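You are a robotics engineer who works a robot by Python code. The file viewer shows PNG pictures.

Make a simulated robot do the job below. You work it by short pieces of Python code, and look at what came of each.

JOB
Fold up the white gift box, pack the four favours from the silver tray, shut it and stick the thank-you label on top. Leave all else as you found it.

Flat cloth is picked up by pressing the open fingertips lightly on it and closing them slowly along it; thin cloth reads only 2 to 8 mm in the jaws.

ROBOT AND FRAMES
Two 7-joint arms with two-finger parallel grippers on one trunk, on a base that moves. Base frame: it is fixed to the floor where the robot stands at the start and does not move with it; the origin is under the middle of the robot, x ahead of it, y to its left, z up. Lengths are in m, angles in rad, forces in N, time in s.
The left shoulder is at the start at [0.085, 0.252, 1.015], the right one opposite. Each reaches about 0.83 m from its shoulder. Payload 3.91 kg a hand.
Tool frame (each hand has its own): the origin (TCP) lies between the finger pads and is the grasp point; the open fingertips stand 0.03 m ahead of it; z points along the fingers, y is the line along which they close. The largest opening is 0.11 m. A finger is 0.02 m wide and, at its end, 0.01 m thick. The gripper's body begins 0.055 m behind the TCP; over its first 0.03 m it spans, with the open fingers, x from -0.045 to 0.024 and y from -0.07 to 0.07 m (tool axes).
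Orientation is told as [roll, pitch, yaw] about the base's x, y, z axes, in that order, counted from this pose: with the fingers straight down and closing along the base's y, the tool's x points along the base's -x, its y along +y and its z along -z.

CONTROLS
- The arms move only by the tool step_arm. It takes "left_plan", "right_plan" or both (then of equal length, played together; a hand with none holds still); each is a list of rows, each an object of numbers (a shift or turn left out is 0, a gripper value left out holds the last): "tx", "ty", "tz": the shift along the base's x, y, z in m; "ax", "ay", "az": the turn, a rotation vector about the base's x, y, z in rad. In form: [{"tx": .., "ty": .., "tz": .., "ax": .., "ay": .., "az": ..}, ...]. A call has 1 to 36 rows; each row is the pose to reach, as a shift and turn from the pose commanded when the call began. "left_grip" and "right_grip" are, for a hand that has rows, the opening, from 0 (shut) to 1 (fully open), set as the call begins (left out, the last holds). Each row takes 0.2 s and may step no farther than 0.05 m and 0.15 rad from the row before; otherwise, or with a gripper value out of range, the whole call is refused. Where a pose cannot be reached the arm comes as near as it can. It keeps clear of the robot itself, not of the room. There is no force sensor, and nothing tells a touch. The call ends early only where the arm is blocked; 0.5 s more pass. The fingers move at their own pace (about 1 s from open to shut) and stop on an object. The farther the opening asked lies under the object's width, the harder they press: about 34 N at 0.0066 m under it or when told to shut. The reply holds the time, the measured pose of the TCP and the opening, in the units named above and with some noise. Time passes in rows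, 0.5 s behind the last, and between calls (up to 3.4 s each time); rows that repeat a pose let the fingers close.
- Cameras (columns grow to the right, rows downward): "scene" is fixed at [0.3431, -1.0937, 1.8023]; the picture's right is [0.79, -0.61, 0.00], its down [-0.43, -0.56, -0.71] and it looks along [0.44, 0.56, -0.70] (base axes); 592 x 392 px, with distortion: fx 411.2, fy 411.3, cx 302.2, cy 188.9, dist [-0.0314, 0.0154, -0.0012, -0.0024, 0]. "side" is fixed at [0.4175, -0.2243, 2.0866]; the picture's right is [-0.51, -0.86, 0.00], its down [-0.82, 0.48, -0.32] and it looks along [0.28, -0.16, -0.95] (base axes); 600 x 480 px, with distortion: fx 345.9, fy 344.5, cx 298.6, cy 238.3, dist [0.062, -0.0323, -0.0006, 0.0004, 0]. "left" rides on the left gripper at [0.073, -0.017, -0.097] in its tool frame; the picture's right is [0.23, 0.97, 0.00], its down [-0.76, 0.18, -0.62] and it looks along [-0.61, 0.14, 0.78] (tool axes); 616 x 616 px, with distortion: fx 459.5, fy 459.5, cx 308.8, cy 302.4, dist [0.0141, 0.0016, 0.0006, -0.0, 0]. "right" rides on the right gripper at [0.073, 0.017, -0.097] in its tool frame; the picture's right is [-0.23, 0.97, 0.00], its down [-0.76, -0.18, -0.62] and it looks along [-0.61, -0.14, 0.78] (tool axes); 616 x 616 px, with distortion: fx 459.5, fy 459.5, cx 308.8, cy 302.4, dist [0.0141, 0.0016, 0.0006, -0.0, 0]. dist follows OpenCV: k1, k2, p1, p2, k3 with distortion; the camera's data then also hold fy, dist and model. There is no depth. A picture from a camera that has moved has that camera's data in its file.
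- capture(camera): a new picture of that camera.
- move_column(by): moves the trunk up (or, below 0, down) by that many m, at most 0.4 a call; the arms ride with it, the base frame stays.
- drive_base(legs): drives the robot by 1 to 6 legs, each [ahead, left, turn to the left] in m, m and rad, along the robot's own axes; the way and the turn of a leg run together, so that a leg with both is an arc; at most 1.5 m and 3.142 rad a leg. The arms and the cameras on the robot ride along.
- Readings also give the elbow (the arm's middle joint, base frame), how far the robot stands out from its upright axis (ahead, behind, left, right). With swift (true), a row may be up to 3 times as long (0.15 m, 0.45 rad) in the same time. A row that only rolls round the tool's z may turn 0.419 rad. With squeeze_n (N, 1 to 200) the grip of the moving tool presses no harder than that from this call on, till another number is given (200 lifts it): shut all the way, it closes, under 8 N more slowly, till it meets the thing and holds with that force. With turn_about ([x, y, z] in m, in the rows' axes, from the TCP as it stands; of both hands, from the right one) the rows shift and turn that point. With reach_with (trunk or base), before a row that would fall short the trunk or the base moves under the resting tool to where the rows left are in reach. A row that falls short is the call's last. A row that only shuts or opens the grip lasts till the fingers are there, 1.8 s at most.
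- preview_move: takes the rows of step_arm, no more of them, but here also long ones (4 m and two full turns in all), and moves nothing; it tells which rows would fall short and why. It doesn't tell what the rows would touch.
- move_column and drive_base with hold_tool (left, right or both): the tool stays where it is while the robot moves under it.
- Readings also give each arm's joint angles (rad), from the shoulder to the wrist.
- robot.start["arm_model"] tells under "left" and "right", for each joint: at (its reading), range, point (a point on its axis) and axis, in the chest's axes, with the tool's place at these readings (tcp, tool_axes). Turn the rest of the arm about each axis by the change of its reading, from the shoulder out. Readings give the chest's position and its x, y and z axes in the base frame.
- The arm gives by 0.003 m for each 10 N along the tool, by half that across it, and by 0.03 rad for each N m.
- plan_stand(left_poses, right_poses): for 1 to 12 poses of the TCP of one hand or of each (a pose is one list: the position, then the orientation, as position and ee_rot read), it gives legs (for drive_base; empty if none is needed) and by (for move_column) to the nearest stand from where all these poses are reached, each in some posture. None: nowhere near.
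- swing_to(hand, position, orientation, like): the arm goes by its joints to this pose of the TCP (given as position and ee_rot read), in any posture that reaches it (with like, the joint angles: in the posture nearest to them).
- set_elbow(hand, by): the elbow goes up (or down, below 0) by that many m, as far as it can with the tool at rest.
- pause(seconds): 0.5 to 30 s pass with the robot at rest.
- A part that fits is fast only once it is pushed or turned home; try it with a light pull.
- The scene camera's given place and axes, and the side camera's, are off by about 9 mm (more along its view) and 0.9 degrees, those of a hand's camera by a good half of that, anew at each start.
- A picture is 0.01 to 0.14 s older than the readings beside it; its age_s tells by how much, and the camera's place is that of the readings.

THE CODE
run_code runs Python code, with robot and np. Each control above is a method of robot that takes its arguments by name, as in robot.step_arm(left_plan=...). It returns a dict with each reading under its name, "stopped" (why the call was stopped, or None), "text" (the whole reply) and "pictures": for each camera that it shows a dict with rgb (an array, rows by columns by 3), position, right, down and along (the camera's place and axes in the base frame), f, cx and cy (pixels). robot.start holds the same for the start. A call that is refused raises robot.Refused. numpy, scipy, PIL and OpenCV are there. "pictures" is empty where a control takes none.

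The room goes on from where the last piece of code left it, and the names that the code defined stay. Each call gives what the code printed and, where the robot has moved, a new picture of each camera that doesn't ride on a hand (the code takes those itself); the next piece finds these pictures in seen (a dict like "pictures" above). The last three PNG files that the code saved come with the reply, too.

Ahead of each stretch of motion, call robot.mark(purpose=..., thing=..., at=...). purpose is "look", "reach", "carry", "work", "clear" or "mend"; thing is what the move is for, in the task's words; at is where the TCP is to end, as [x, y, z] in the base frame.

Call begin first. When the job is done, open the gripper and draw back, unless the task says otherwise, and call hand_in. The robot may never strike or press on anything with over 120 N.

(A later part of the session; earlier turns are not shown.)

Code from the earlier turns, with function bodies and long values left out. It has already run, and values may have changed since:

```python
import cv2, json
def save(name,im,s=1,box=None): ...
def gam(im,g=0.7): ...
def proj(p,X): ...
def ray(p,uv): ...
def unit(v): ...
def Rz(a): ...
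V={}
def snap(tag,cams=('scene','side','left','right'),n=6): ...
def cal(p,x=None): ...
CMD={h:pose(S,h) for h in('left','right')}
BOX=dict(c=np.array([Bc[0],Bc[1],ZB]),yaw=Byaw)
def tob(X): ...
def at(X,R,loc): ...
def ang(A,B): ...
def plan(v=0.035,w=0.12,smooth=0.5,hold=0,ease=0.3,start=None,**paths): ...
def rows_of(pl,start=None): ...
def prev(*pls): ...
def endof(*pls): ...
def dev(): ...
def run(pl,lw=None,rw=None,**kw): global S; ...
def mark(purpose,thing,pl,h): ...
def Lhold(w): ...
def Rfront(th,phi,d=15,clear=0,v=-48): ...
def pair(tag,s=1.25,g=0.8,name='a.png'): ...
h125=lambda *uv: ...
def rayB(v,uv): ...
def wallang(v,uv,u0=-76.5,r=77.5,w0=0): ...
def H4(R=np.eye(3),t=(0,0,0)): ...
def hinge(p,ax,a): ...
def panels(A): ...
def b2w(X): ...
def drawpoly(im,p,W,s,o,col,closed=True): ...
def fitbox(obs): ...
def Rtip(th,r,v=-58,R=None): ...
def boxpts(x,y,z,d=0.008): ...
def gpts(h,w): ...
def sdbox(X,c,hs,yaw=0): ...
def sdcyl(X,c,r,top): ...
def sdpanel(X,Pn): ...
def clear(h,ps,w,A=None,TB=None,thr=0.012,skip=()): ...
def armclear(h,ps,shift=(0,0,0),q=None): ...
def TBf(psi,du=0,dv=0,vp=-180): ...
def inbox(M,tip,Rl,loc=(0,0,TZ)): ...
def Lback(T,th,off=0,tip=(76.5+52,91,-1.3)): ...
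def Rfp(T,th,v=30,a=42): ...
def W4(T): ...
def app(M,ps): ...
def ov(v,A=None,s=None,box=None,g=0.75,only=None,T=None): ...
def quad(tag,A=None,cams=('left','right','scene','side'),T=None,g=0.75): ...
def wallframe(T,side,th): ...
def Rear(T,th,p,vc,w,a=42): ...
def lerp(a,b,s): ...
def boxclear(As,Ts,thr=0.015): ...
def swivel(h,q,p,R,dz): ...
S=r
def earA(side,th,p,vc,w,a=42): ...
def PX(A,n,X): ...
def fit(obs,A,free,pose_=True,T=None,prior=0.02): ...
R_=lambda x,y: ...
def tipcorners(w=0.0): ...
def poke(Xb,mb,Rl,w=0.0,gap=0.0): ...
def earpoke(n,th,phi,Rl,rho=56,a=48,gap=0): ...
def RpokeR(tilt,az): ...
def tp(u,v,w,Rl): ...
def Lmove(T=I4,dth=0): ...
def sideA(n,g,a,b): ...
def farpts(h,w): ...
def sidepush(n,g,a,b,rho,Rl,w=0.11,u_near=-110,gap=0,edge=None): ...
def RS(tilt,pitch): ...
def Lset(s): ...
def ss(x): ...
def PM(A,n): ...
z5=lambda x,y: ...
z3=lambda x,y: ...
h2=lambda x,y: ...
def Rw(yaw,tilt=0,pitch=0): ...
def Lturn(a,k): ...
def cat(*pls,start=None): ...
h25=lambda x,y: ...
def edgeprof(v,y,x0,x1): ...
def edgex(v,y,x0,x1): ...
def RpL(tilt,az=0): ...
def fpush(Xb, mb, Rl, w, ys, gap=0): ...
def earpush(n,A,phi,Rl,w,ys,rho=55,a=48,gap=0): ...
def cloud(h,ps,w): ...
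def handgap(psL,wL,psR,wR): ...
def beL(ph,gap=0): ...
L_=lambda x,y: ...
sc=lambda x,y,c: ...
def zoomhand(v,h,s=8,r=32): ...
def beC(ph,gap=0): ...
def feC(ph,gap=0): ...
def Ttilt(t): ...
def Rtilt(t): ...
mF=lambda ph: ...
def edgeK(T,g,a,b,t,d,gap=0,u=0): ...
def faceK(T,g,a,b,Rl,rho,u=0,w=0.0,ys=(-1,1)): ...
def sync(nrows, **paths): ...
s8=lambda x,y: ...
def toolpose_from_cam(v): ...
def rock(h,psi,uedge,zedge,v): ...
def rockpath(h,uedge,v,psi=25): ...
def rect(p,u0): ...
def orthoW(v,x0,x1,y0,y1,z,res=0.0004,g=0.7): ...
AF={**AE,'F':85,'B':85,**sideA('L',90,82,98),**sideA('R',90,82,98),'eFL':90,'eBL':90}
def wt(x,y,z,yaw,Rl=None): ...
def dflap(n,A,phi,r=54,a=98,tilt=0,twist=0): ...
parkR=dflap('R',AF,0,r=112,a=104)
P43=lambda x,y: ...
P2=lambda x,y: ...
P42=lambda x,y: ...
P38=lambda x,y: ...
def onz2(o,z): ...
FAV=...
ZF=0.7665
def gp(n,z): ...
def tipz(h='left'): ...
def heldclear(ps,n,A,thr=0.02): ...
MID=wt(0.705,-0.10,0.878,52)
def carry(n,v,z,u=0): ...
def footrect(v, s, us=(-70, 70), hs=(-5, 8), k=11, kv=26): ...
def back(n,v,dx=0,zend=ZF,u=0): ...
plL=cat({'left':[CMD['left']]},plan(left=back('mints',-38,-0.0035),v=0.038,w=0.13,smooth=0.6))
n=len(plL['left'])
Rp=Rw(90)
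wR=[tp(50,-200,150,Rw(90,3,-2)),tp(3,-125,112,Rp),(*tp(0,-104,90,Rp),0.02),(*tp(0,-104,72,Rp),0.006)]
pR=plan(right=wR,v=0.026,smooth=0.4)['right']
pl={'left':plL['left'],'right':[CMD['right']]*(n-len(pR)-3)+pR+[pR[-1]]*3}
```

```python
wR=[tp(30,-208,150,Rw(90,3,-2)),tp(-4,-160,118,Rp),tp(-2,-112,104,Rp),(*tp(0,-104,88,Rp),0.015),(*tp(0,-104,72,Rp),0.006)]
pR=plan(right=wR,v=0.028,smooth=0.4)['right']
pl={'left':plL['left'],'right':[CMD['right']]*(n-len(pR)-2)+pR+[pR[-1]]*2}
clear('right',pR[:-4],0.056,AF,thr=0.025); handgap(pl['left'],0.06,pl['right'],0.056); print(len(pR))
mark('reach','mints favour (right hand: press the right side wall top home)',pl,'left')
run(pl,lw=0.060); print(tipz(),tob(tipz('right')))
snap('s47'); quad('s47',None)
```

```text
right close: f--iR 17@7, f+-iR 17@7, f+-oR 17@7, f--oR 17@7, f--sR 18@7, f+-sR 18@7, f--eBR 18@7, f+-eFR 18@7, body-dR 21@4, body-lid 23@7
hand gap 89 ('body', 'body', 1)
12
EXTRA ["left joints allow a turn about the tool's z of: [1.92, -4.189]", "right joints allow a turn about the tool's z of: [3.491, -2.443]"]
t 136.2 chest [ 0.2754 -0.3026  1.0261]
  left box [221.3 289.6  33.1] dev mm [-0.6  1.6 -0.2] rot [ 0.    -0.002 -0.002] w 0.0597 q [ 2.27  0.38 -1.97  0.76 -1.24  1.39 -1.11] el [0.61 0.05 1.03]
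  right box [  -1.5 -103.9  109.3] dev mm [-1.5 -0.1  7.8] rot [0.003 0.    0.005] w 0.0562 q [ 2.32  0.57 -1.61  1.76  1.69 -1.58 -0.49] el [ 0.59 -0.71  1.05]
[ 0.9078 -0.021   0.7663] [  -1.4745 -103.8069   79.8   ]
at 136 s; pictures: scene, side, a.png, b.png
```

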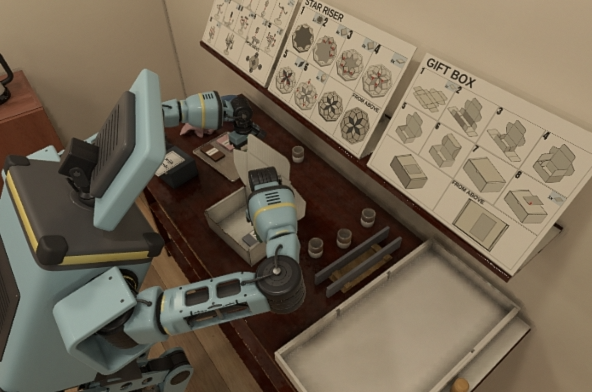

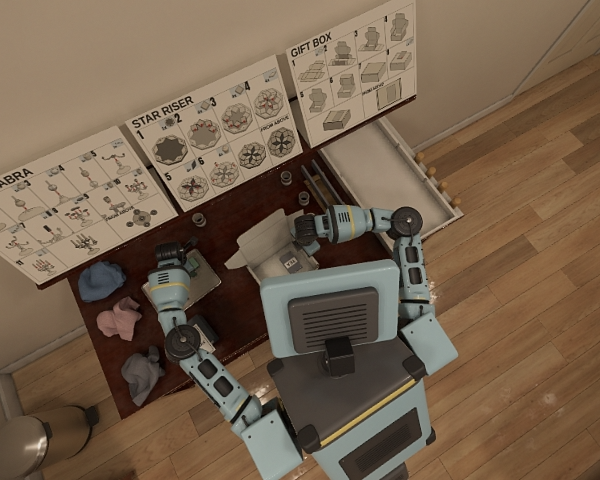

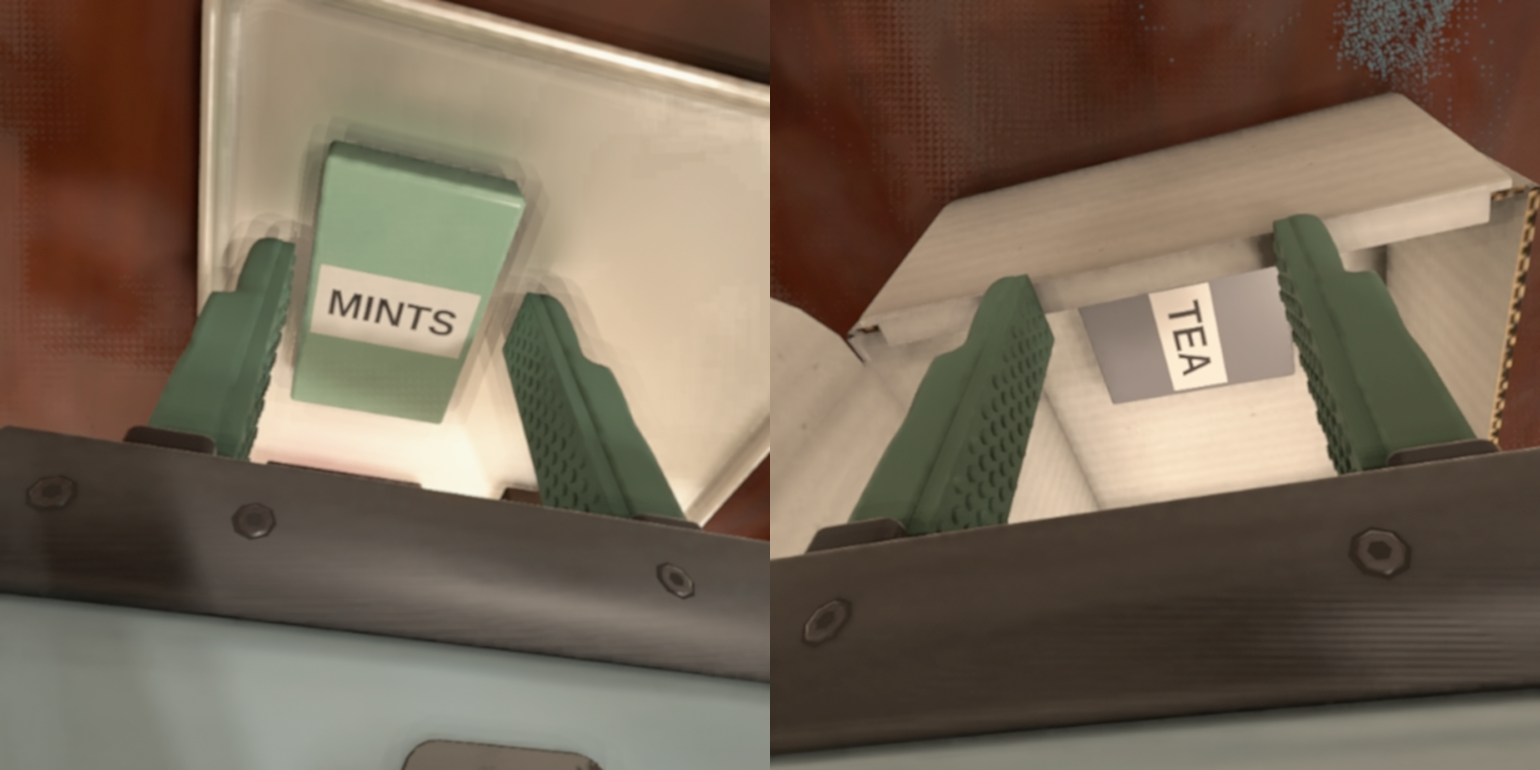

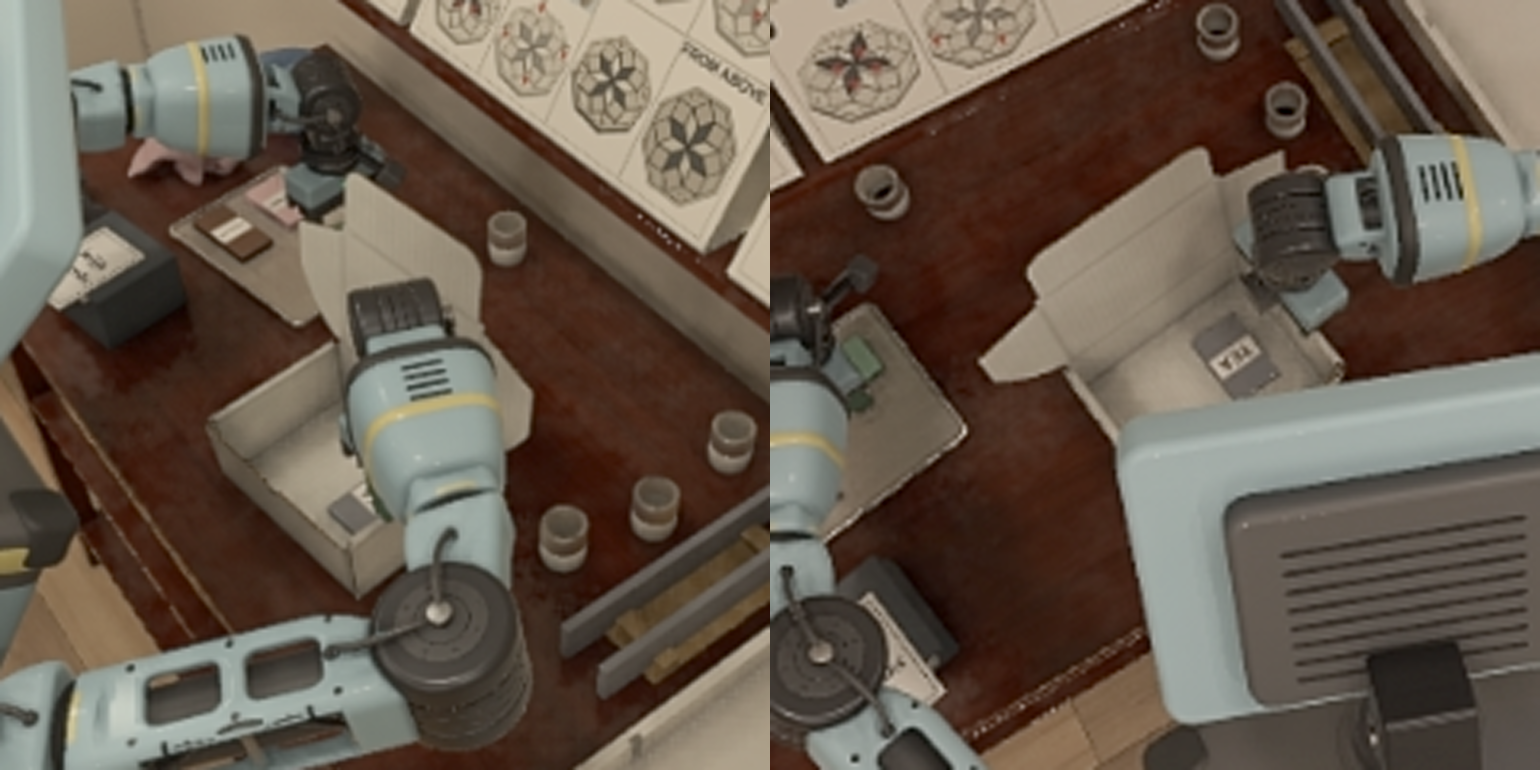

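```python
snap('s47b',('right',),16)
def rectR(v,u0,vs=(-113,-96),ws=(84,68)):
    p=cal(V[v]); VV,WW=np.meshgrid(np.linspace(vs[0],vs[1],17*45),np.linspace(ws[0],ws[1],16*45))
    X=b2w(np.c_[np.full(VV.size,u0),VV.ravel(),WW.ravel()]); uv=proj(p,X).astype(np.float32)
    return cv2.remap(gam(p,0.9),uv[:,0].reshape(VV.shape),uv[:,1].reshape(VV.shape),cv2.INTER_CUBIC)
im=gam(V['s47b_right'],0.9)
save('a.png',np.concatenate([cv2.resize(im[235:305,45:115],None,fx=11,fy=11,interpolation=cv2.INTER_CUBIC),cv2.resize(im[120:190,546:616],None,fx=11,fy=11,interpolation=cv2.INTER_CUBIC)],1))
print(tob(cal(V['s47b_right'])['position']))
```

```text
[ -15.1324 -170.6528  202.4577]
at 136 s; pictures: a.png
```

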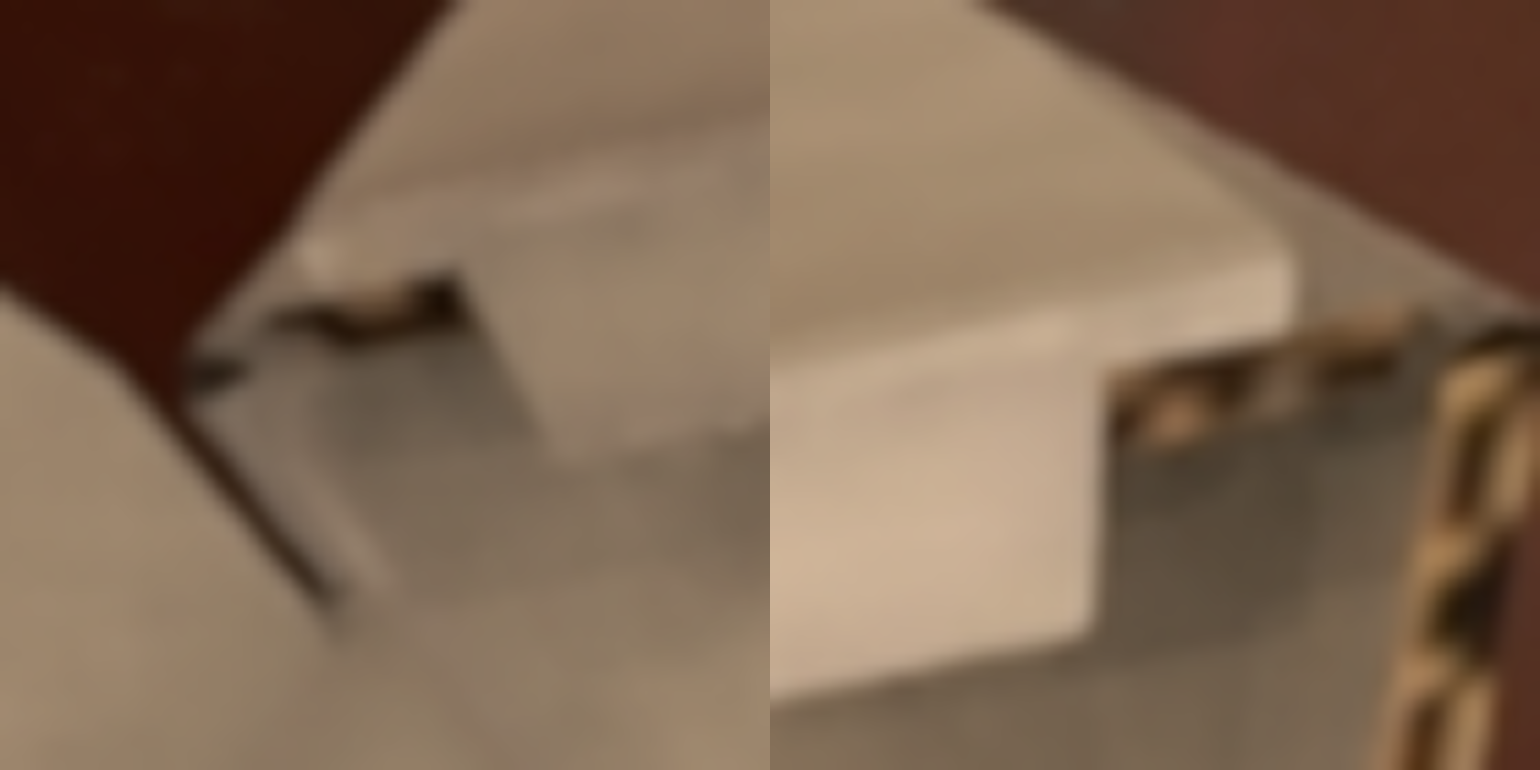

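```python
p=cal(V['s47b_right'])
bk=[np.array([45+(x+.5)/11-.5,235+(y+.5)/11-.5]) for x,y in[(462,275),(548,448)]]
fr_=[np.array([546+(x-770+.5)/11-.5,120+(y+.5)/11-.5]) for x,y in[(1110,385),(1094,615)]]
c=tob(p['position'])
def onu(uv,u0):
    d=ray(p,uv)[0]@Rz(BOX['yaw']); return c+d*(u0-c[0])/d[0]
for pts,u0 in((bk,74),(fr_,-74)):
    a,b=[onu(q,u0) for q in pts]; print(a.round(1),b.round(1),'tilt',np.degrees(np.arctan2(b[2]-a[2],b[1]-a[1])).round(1))
# yaw-free estimate: the two end lines meet in the spine's cross direction
n1=np.cross(ray(p,bk[0])[0],ray(p,bk[1])[0]); n2=np.cross(ray(p,fr_[0])[0],ray(p,fr_[1])[0]); d=unit(np.cross(n1,n2))@Rz(BOX['yaw']); d*=np.sign(d[1]); print(d.round(3),np.degrees(np.arctan2(d[2],d[1])))
```

```text
[  74.  -107.3   78. ] [  74.  -101.6   79. ] tilt 10.0
[ -74.  -109.3   80. ] [ -74.  -103.6   80.7] tilt 7.6
[0.011 0.988 0.156] 9.002240634889898
at 136 s; pictures: none, as the robot has not moved
```

```python
mark('reach','mints favour',{'left':[CMD['left']]},'left')
run({'left':[CMD['left']]},lw=0.0,squeeze_n=15)
wv=S['left_gripper_width']; print('width',wv)
assert 0.040<wv<0.048
FAV['mints'][0]-=0.0035; FAV['mints'][1]-=0.0005
pl=plan(left=carry('mints',-38,12),v=0.038,w=0.13,smooth=0.6); n=len(pl['left'])
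pR=plan(right=[(*tp(-2,-108,100,Rp),0.014),tp(-4,-160,118,Rp),tp(30,-208,150,Rw(90,3,-2)),parkR],v=0.028,smooth=0.4)['right']
pl['right']=pR+[pR[-1]]*(n-len(pR))
heldclear(pl['left'],'mints',AF); handgap(pl['left'],0.044,pl['right'],0.056); print(n,len(pR))
mark('carry','mints favour',pl,'left')
run(pl); print(tob(tipz()))
snap('s48'); quad('s48',None); snap('s48b',('left',),16); save('c.png',np.concatenate([gam(V['s46b_left'],0.9)[:330,100:200],gam(V['s48b_left'],0.9)[:330,110:210]],1),4)
```

```text
EXTRA ["left joints allow a turn about the tool's z of: [1.92, -4.189]"]
t 137.7 chest [ 0.2753 -0.3026  1.0261]
  left box [221.7 287.1  33.2] dev mm [ 0.1 -0.8 -0.1] rot [ 0.001 -0.004 -0.002] w 0.0444 q [ 2.27  0.38 -1.97  0.76 -1.24  1.38 -1.1 ] el [0.61 0.05 1.03]
  right box [  -1.5 -103.9  109.3] dev mm [-1.5 -0.1  7.8] rot [0.003 0.    0.005] w 0.0562 q [ 2.32  0.57 -1.61  1.76  1.69 -1.58 -0.49] el [ 0.59 -0.71  1.05]
width 0.0444
held close: {}
hand gap 89 ('body', 'body', 23)
24 10
Traceback (most recent call last):
  File "code121", line 11, in <module>
    run(pl); print(tob(tipz()))
    ~~~^^^^
  File "code15", line 67, in run
    r=robot.step_arm(**a,**kw); S=r
Refused: row 12 steps farther than a row can; nothing moved
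at 138 s; pictures: scene, side
```

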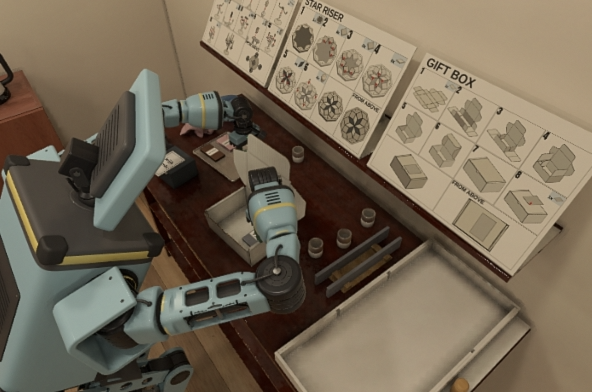

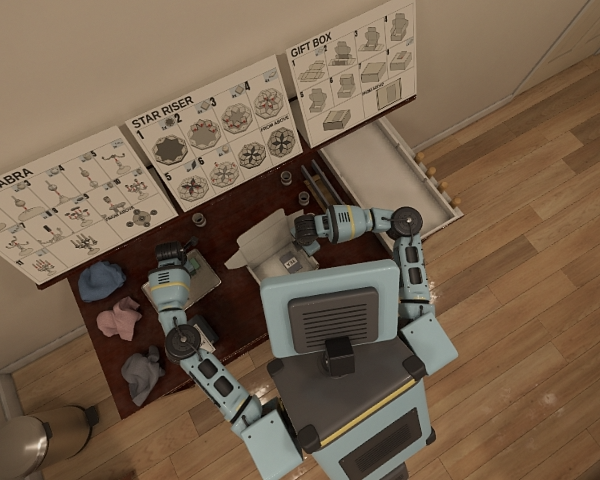

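```python
def maxstep(pl):
    return [(round(max(np.linalg.norm(b[0]-a[0]) for a,b in zip([CMD[h]]+x[:-1],x)),3),round(max(ang(a[1],b[1]) for a,b in zip([CMD[h]]+x[:-1],x)),3)) for h,x in pl.items()]
def planok(v,w,**kw):
    while True:
        pl=plan(v=v,w=w,**kw)
        if all(a<0.0492 and b<0.147 for a,b in maxstep(pl)): return pl
        v*=0.97; w*=0.97
pl=planok(0.037,0.125,left=carry('mints',-38,12),smooth=0.6); n=len(pl['left'])
pl['right']=pR+[pR[-1]]*(n-len(pR)); print(maxstep(pl),n)
mark('carry','mints favour',pl,'left')
run(pl); print(tob(tipz()))
snap('s48'); quad('s48',None); snap('s48b',('left',),16); save('c.png',np.concatenate([gam(V['s46b_left'],0.9)[:330,100:200],gam(V['s48b_left'],0.9)[:330,110:210]],1),4)
```

```text
[(np.float64(0.039), np.float64(0.144)), (np.float64(0.032), np.float64(0.029))] 25
EXTRA ["left joints allow a turn about the tool's z of: [1.222, -4.014]", "right joints allow a turn about the tool's z of: [4.189, -1.92]"]
t 143.5 chest [ 0.278  -0.303   1.0233]
  left box [  0.7 -38.1  43.2] dev mm [0.7 0.  1.7] rot [-0.005 -0.004  0.005] w 0.0443 q [ 2.37 -0.02 -1.86  1.36 -1.33  1.32 -1.7 ] el [ 0.62 -0.09  1.06]
  right box [  94.1 -211.8  210.4] dev mm [-2.5 -2.6  1. ] rot [0.006 0.002 0.002] w 0.0565 q [ 2.45  0.47 -1.59  1.06  1.79 -1.86 -1.06] el [ 0.59 -0.68  1.09]
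[  0.8295 -38.1789  13.7   ]
at 144 s; pictures: scene, side, a.png, b.png, c.png
```

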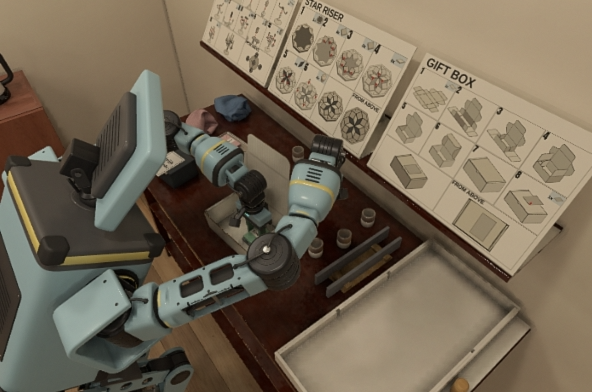

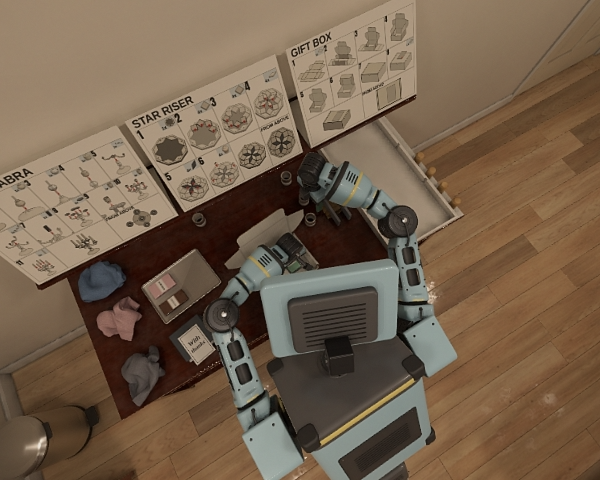

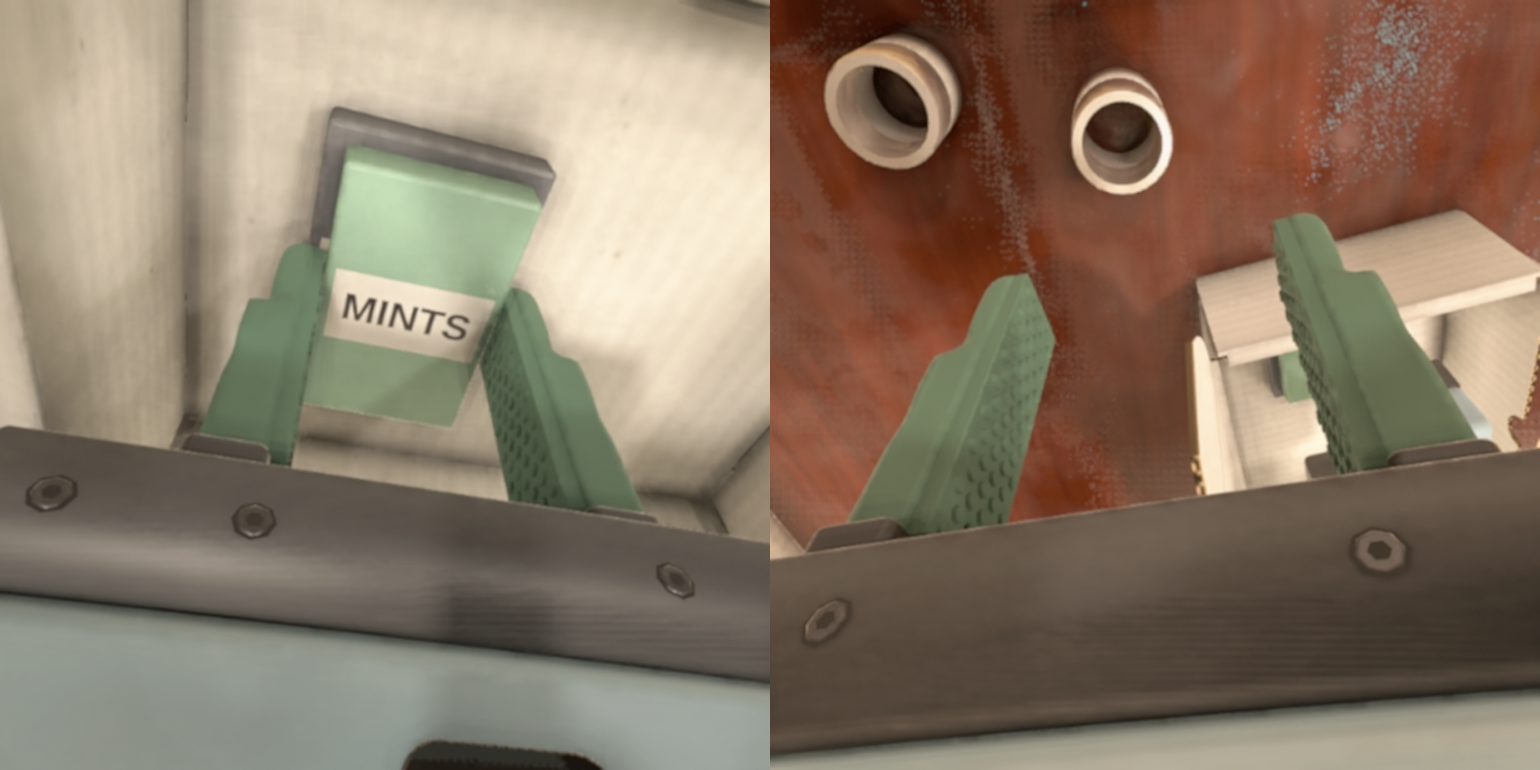

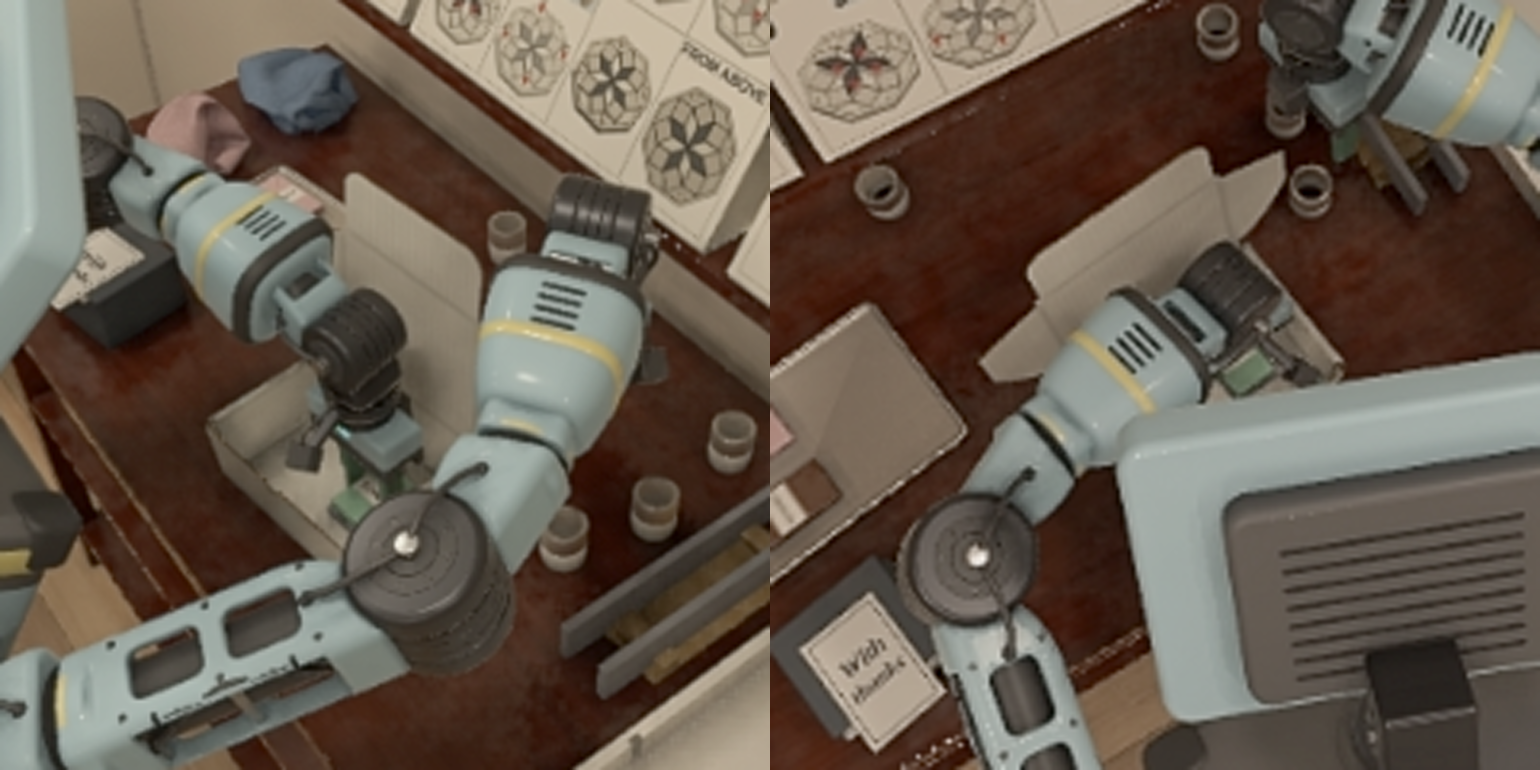

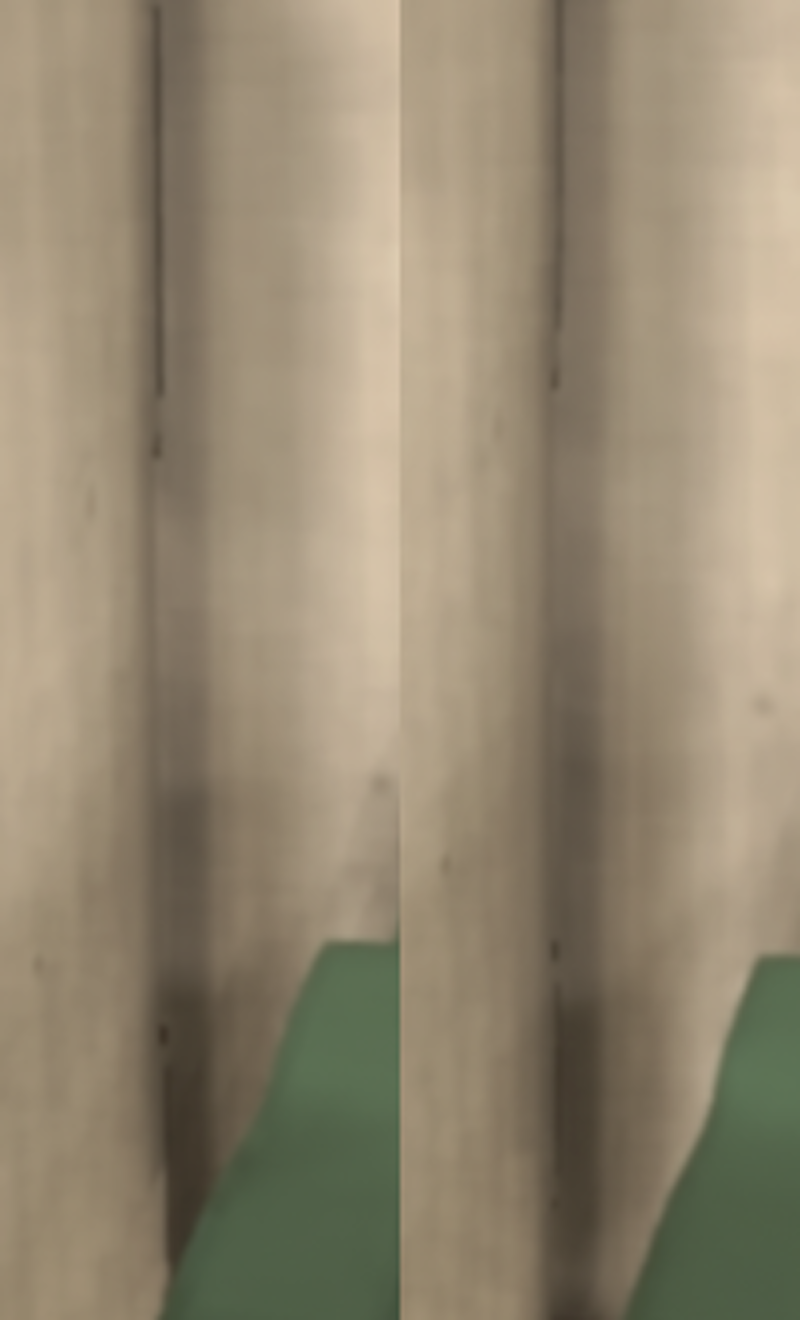

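```python
way=back('almonds',-38,-0.002,zend=0.812); way[0]=(*tp(0,-38,42,Rw(0)),0.018); way[-2]=wt(0.84,0.035,0.862,88)
pl=cat({'left':[CMD['left']]},planok(0.038,0.13,left=way,smooth=0.6))
clear('left',pl['left'][3:],0.066,AF,thr=0.02); armclear('left',pl['left']); prev(pl)
mark('reach','almonds favour',pl,'left')
run(pl,lw=0.066); print(tipz())
snap('s49'); quad('s49',None); W2=(0.76,0.98,-0.04,0.20)
save('c.png',np.concatenate([orthoW('s49_left',*W2,0.777,res=0.0003),orthoW('s49_left',*W2,0.774,res=0.0003)],1))
```

```text
left close: f--sR 19@0
left arm: {} maxerr 0.0002
    0 [ 2.36 -0.02 -1.86  1.37 -1.33  1.32 -1.71] el [ 0.62 -0.09  1.06] wr [ 0.72 -0.37  0.99]
    4 [ 2.46  0.03 -1.8   1.41 -1.26  1.41 -1.71] el [ 0.62 -0.07  1.1 ] wr [ 0.72 -0.36  1.06]
    9 [ 2.58  0.47 -1.82  1.83 -1.24  1.42 -1.55] el [0.58 0.07 1.13] wr [ 0.69 -0.21  1.09]
    13 [ 2.65  0.72 -1.91  1.89 -1.24  1.45 -1.21] el [0.54 0.15 1.12] wr [ 0.7  -0.11  1.1 ]
    18 [ 2.58  0.74 -2.    1.38 -1.26  1.48 -1.15] el [0.54 0.15 1.1 ] wr [0.82 0.01 1.08]
    23 [ 2.37  0.58 -2.01  0.77 -1.22  1.46 -1.3 ] el [0.58 0.11 1.06] wr [0.89 0.09 1.03]
rows [24] -> every row is in reach
EXTRA ["left joints allow a turn about the tool's z of: [1.571, -4.363]"]
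t 149.0 chest [ 0.2759 -0.3032  1.0262]
  left box [218.4 405.2  78.5] dev mm [ 0.1 -0.4 -0.3] rot [-0.004  0.001 -0.001] w 0.0662 q [ 2.35  0.57 -1.96  0.75 -1.25  1.48 -1.31] el [0.58 0.11 1.05]
  right box [  94.4 -211.9  210.3] dev mm [-2.2 -2.7  0.9] rot [0.004 0.002 0.002] w 0.0565 q [ 2.45  0.47 -1.59  1.06  1.79 -1.86 -1.06] el [ 0.59 -0.68  1.1 ]
[0.8925 0.0935 0.8117]
at 149 s; pictures: scene, side, a.png, b.png, c.png
```

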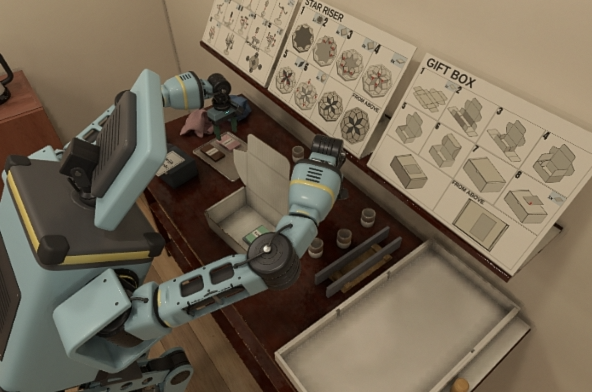

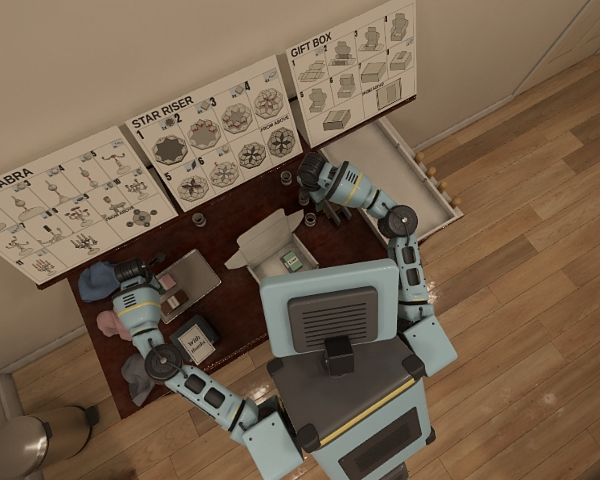

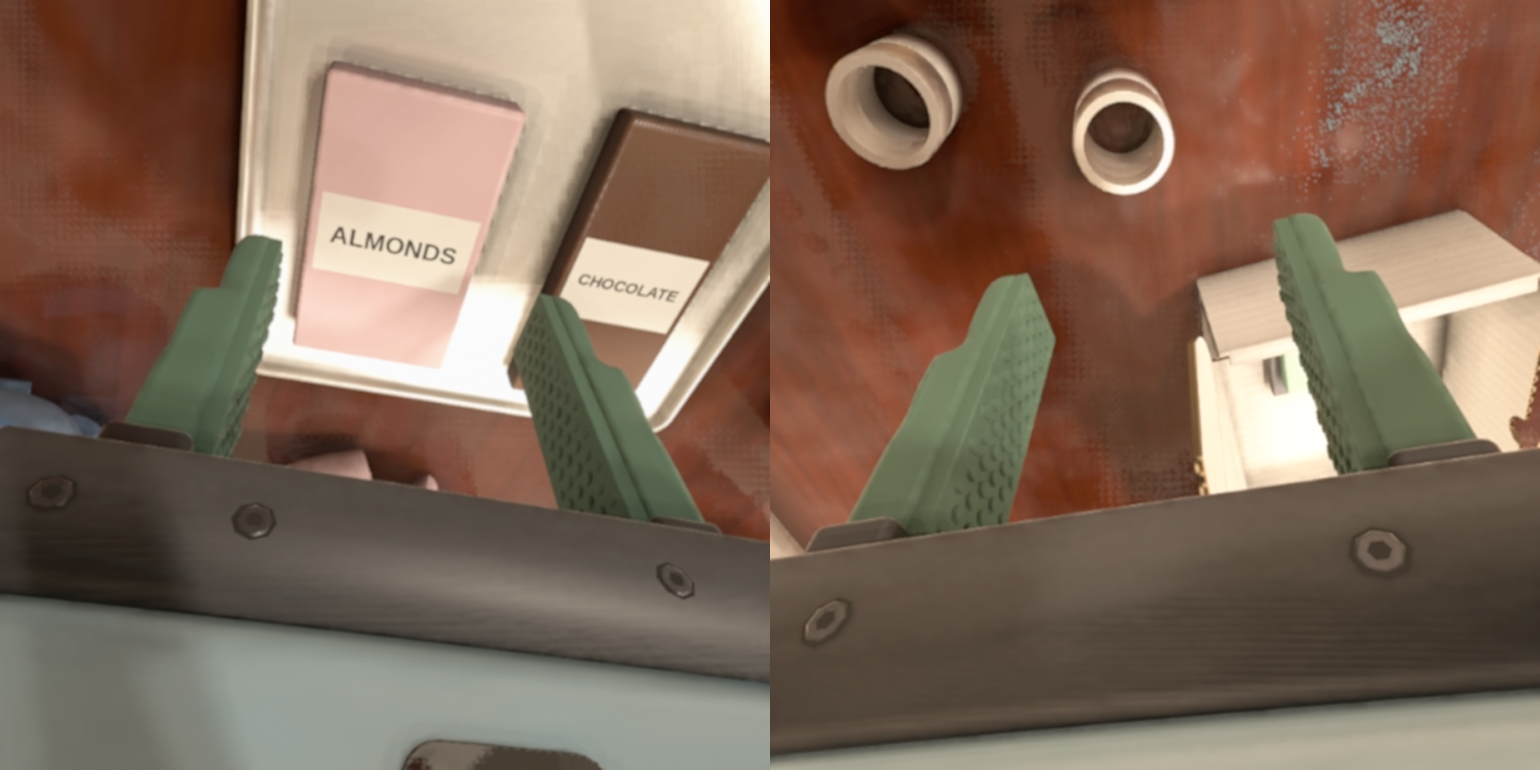

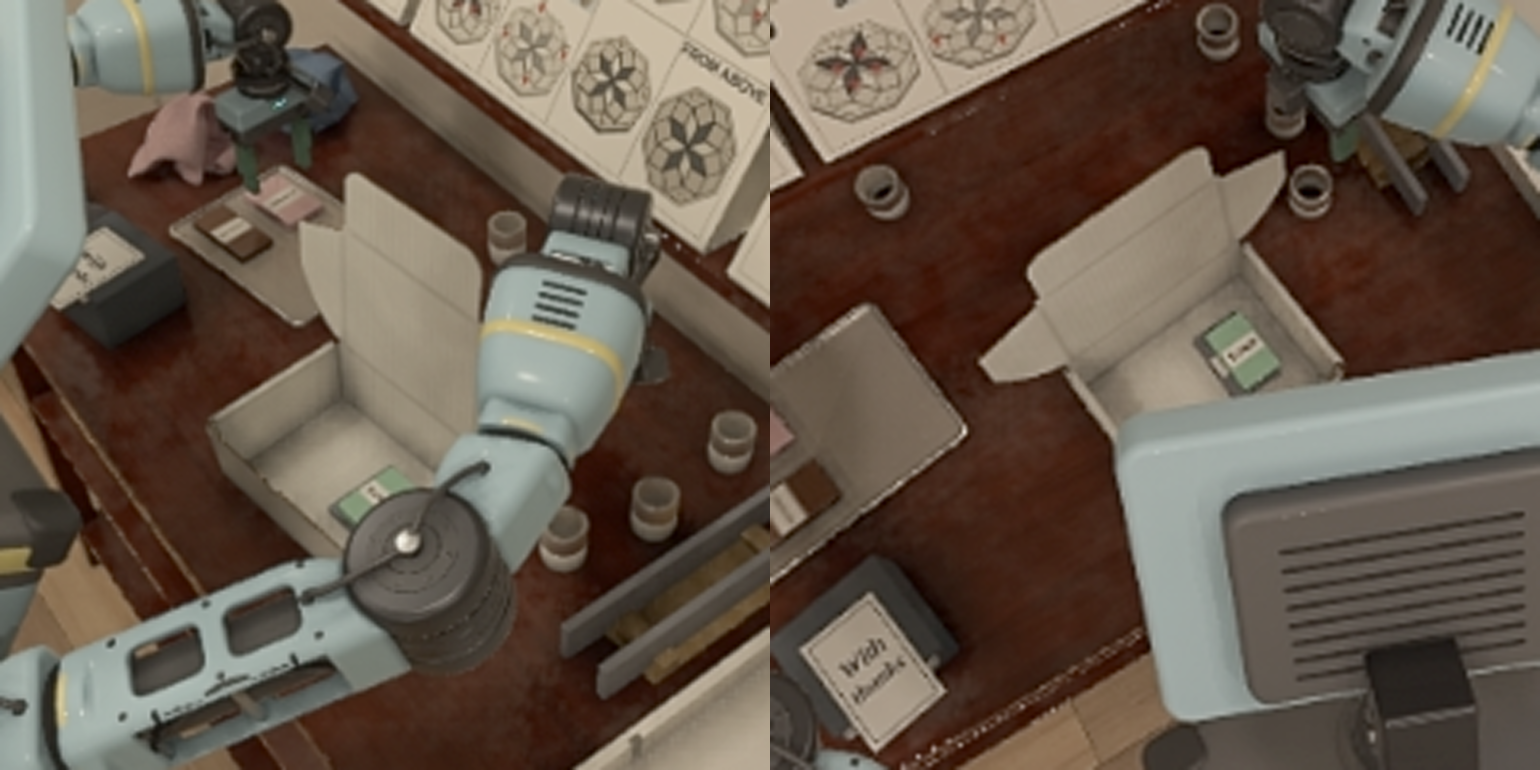

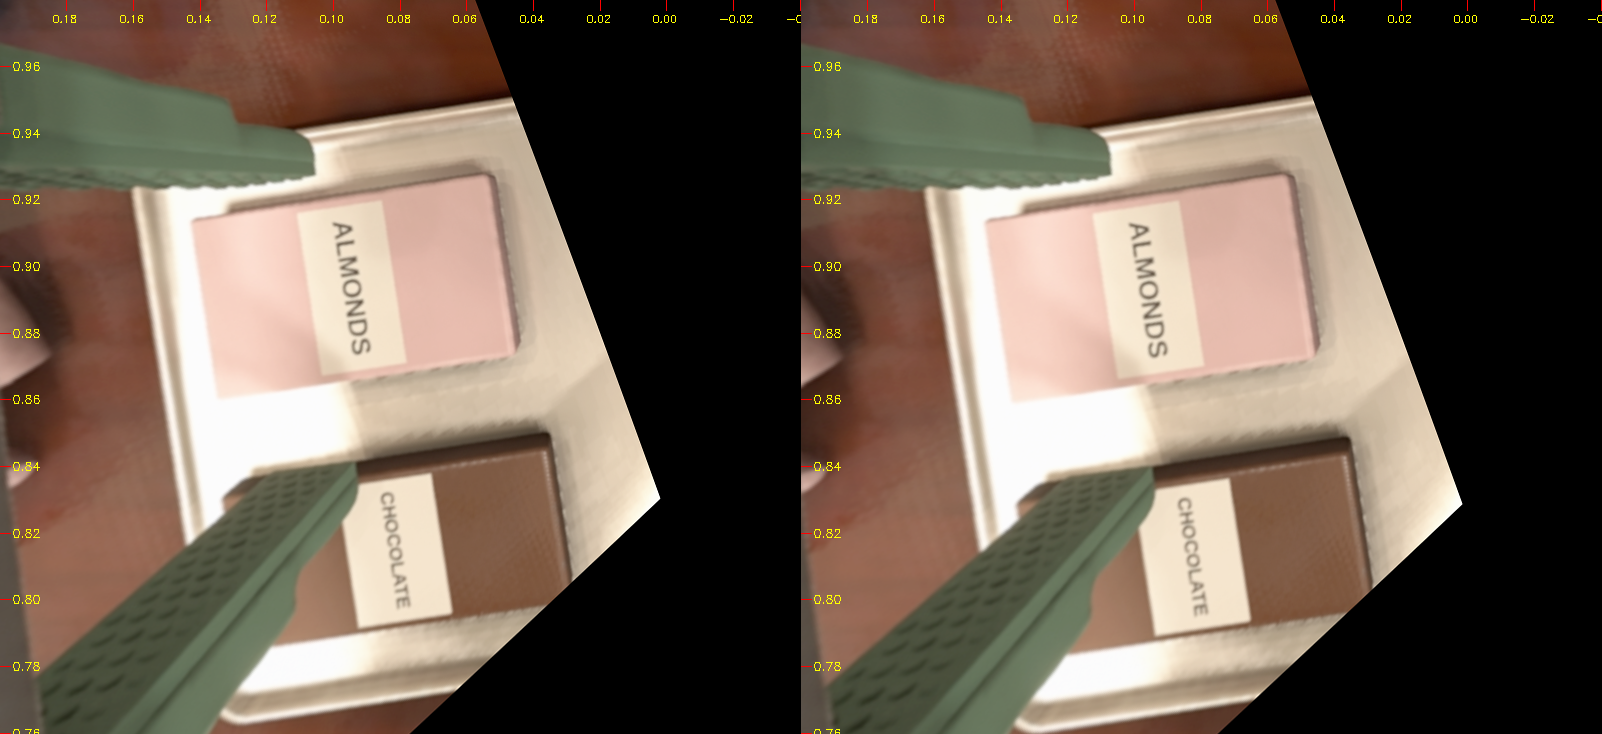

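```python
FAV['almonds'][:3]=[0.8930,0.0945,8.4]; FAV['chocolate']=[0.815,0.0814,8.5,97,46,11]
pl=plan(left=[gp('almonds',0.785),(*gp('almonds',ZF),0.009)],v=0.016,smooth=0.3)
mark('reach','almonds favour',pl,'left')
run(pl); print(tipz())
run({'left':[CMD['left']]},lw=0.0,squeeze_n=15)
wv=S['left_gripper_width']; print('width',wv); snap('s50',('left',),3)
assert 0.051<wv<0.059
way=carry('almonds',38,1.5); way[1]=wt(0.85,0.05,0.868,86)
pl=planok(0.037,0.125,left=way,smooth=0.6)
heldclear(pl['left'],'almonds',AF); clear('left',pl['left'][3:-3],0.056,AF,thr=0.015)
```

```text
EXTRA ["left joints allow a turn about the tool's z of: [1.745, -4.363]"]
t 151.0 chest [ 0.2765 -0.3035  1.0272]
  left box [218.  406.6  31.6] dev mm [-1.   0.5 -1.7] rot [-0.004  0.001 -0.002] w 0.0662 q [ 2.29  0.57 -2.01  0.76 -1.22  1.38 -1.3 ] el [0.58 0.11 1.03]
  right box [  94.3 -212.   210.2] dev mm [-2.2 -2.8  0.8] rot [0.006 0.002 0.002] w 0.0565 q [ 2.45  0.47 -1.59  1.06  1.79 -1.86 -1.06] el [ 0.59 -0.68  1.1 ]
[0.892  0.0949 0.7648]
EXTRA ["left joints allow a turn about the tool's z of: [1.745, -4.363]"]
t 152.2 chest [ 0.2765 -0.3035  1.0271]
  left box [217.6 406.4  31.7] dev mm [-1.4  0.2 -1.6] rot [-0.004  0.001 -0.002] w 0.0541 q [ 2.29  0.57 -2.01  0.76 -1.22  1.38 -1.3 ] el [0.59 0.11 1.03]
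  right box [  94.4 -211.9  210.2] dev mm [-2.2 -2.7  0.8] rot [0.006 0.002 0.002] w 0.0565 q [ 2.45  0.47 -1.59  1.06  1.79 -1.86 -1.06] el [ 0.59 -0.68  1.1 ]
width 0.0541
held close: {}
left close: f+-sL 14@18
at 152 s; pictures: scene, side
```

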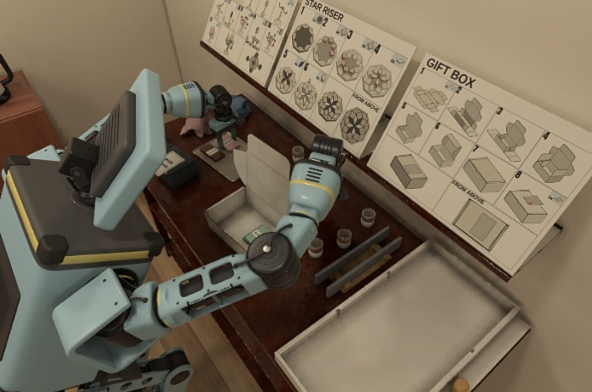

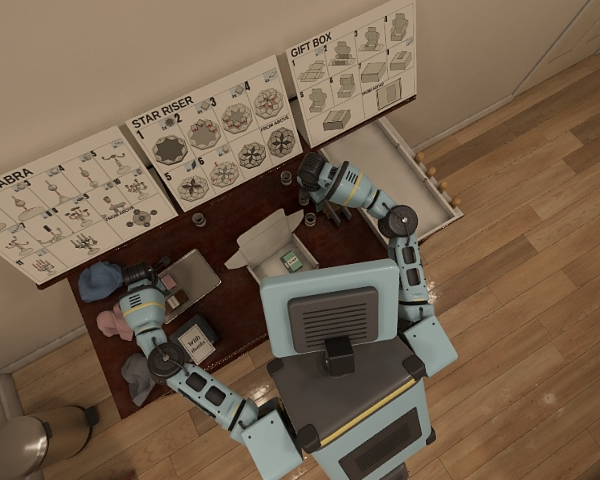

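```python
way=carry('almonds',38,0.3); way[1]=wt(0.85,0.05,0.868,86)
pl=planok(0.037,0.125,left=way,smooth=0.6)
mark('carry','almonds favour',pl,'left')
run(pl); print(tob(tipz()))
snap('s51'); quad('s51',None); snap('s51b',('left',),16); save('c.png',gam(V['s51b_left'],0.9),4,(400,50,616,400))
```

```text
EXTRA ["left joints allow a turn about the tool's z of: [1.222, -5.061]"]
t 157.6 chest [ 0.2756 -0.3036  1.0279]
  left box [-1.8 37.2 31.4] dev mm [-1.7 -1.   1.6] rot [-0.003 -0.004 -0.003] w 0.0541 q [ 2.36  0.2  -1.89  1.61 -1.4   1.28 -1.68] el [ 0.62 -0.01  1.07]
  right box [  94.2 -212.2  210. ] dev mm [-2.3 -3.   0.6] rot [0.006 0.002 0.002] w 0.0565 q [ 2.44  0.47 -1.6   1.07  1.79 -1.86 -1.06] el [ 0.59 -0.68  1.1 ]
[-1.6642 37.1151  1.9   ]
at 158 s; pictures: scene, side, a.png, b.png, c.png
```

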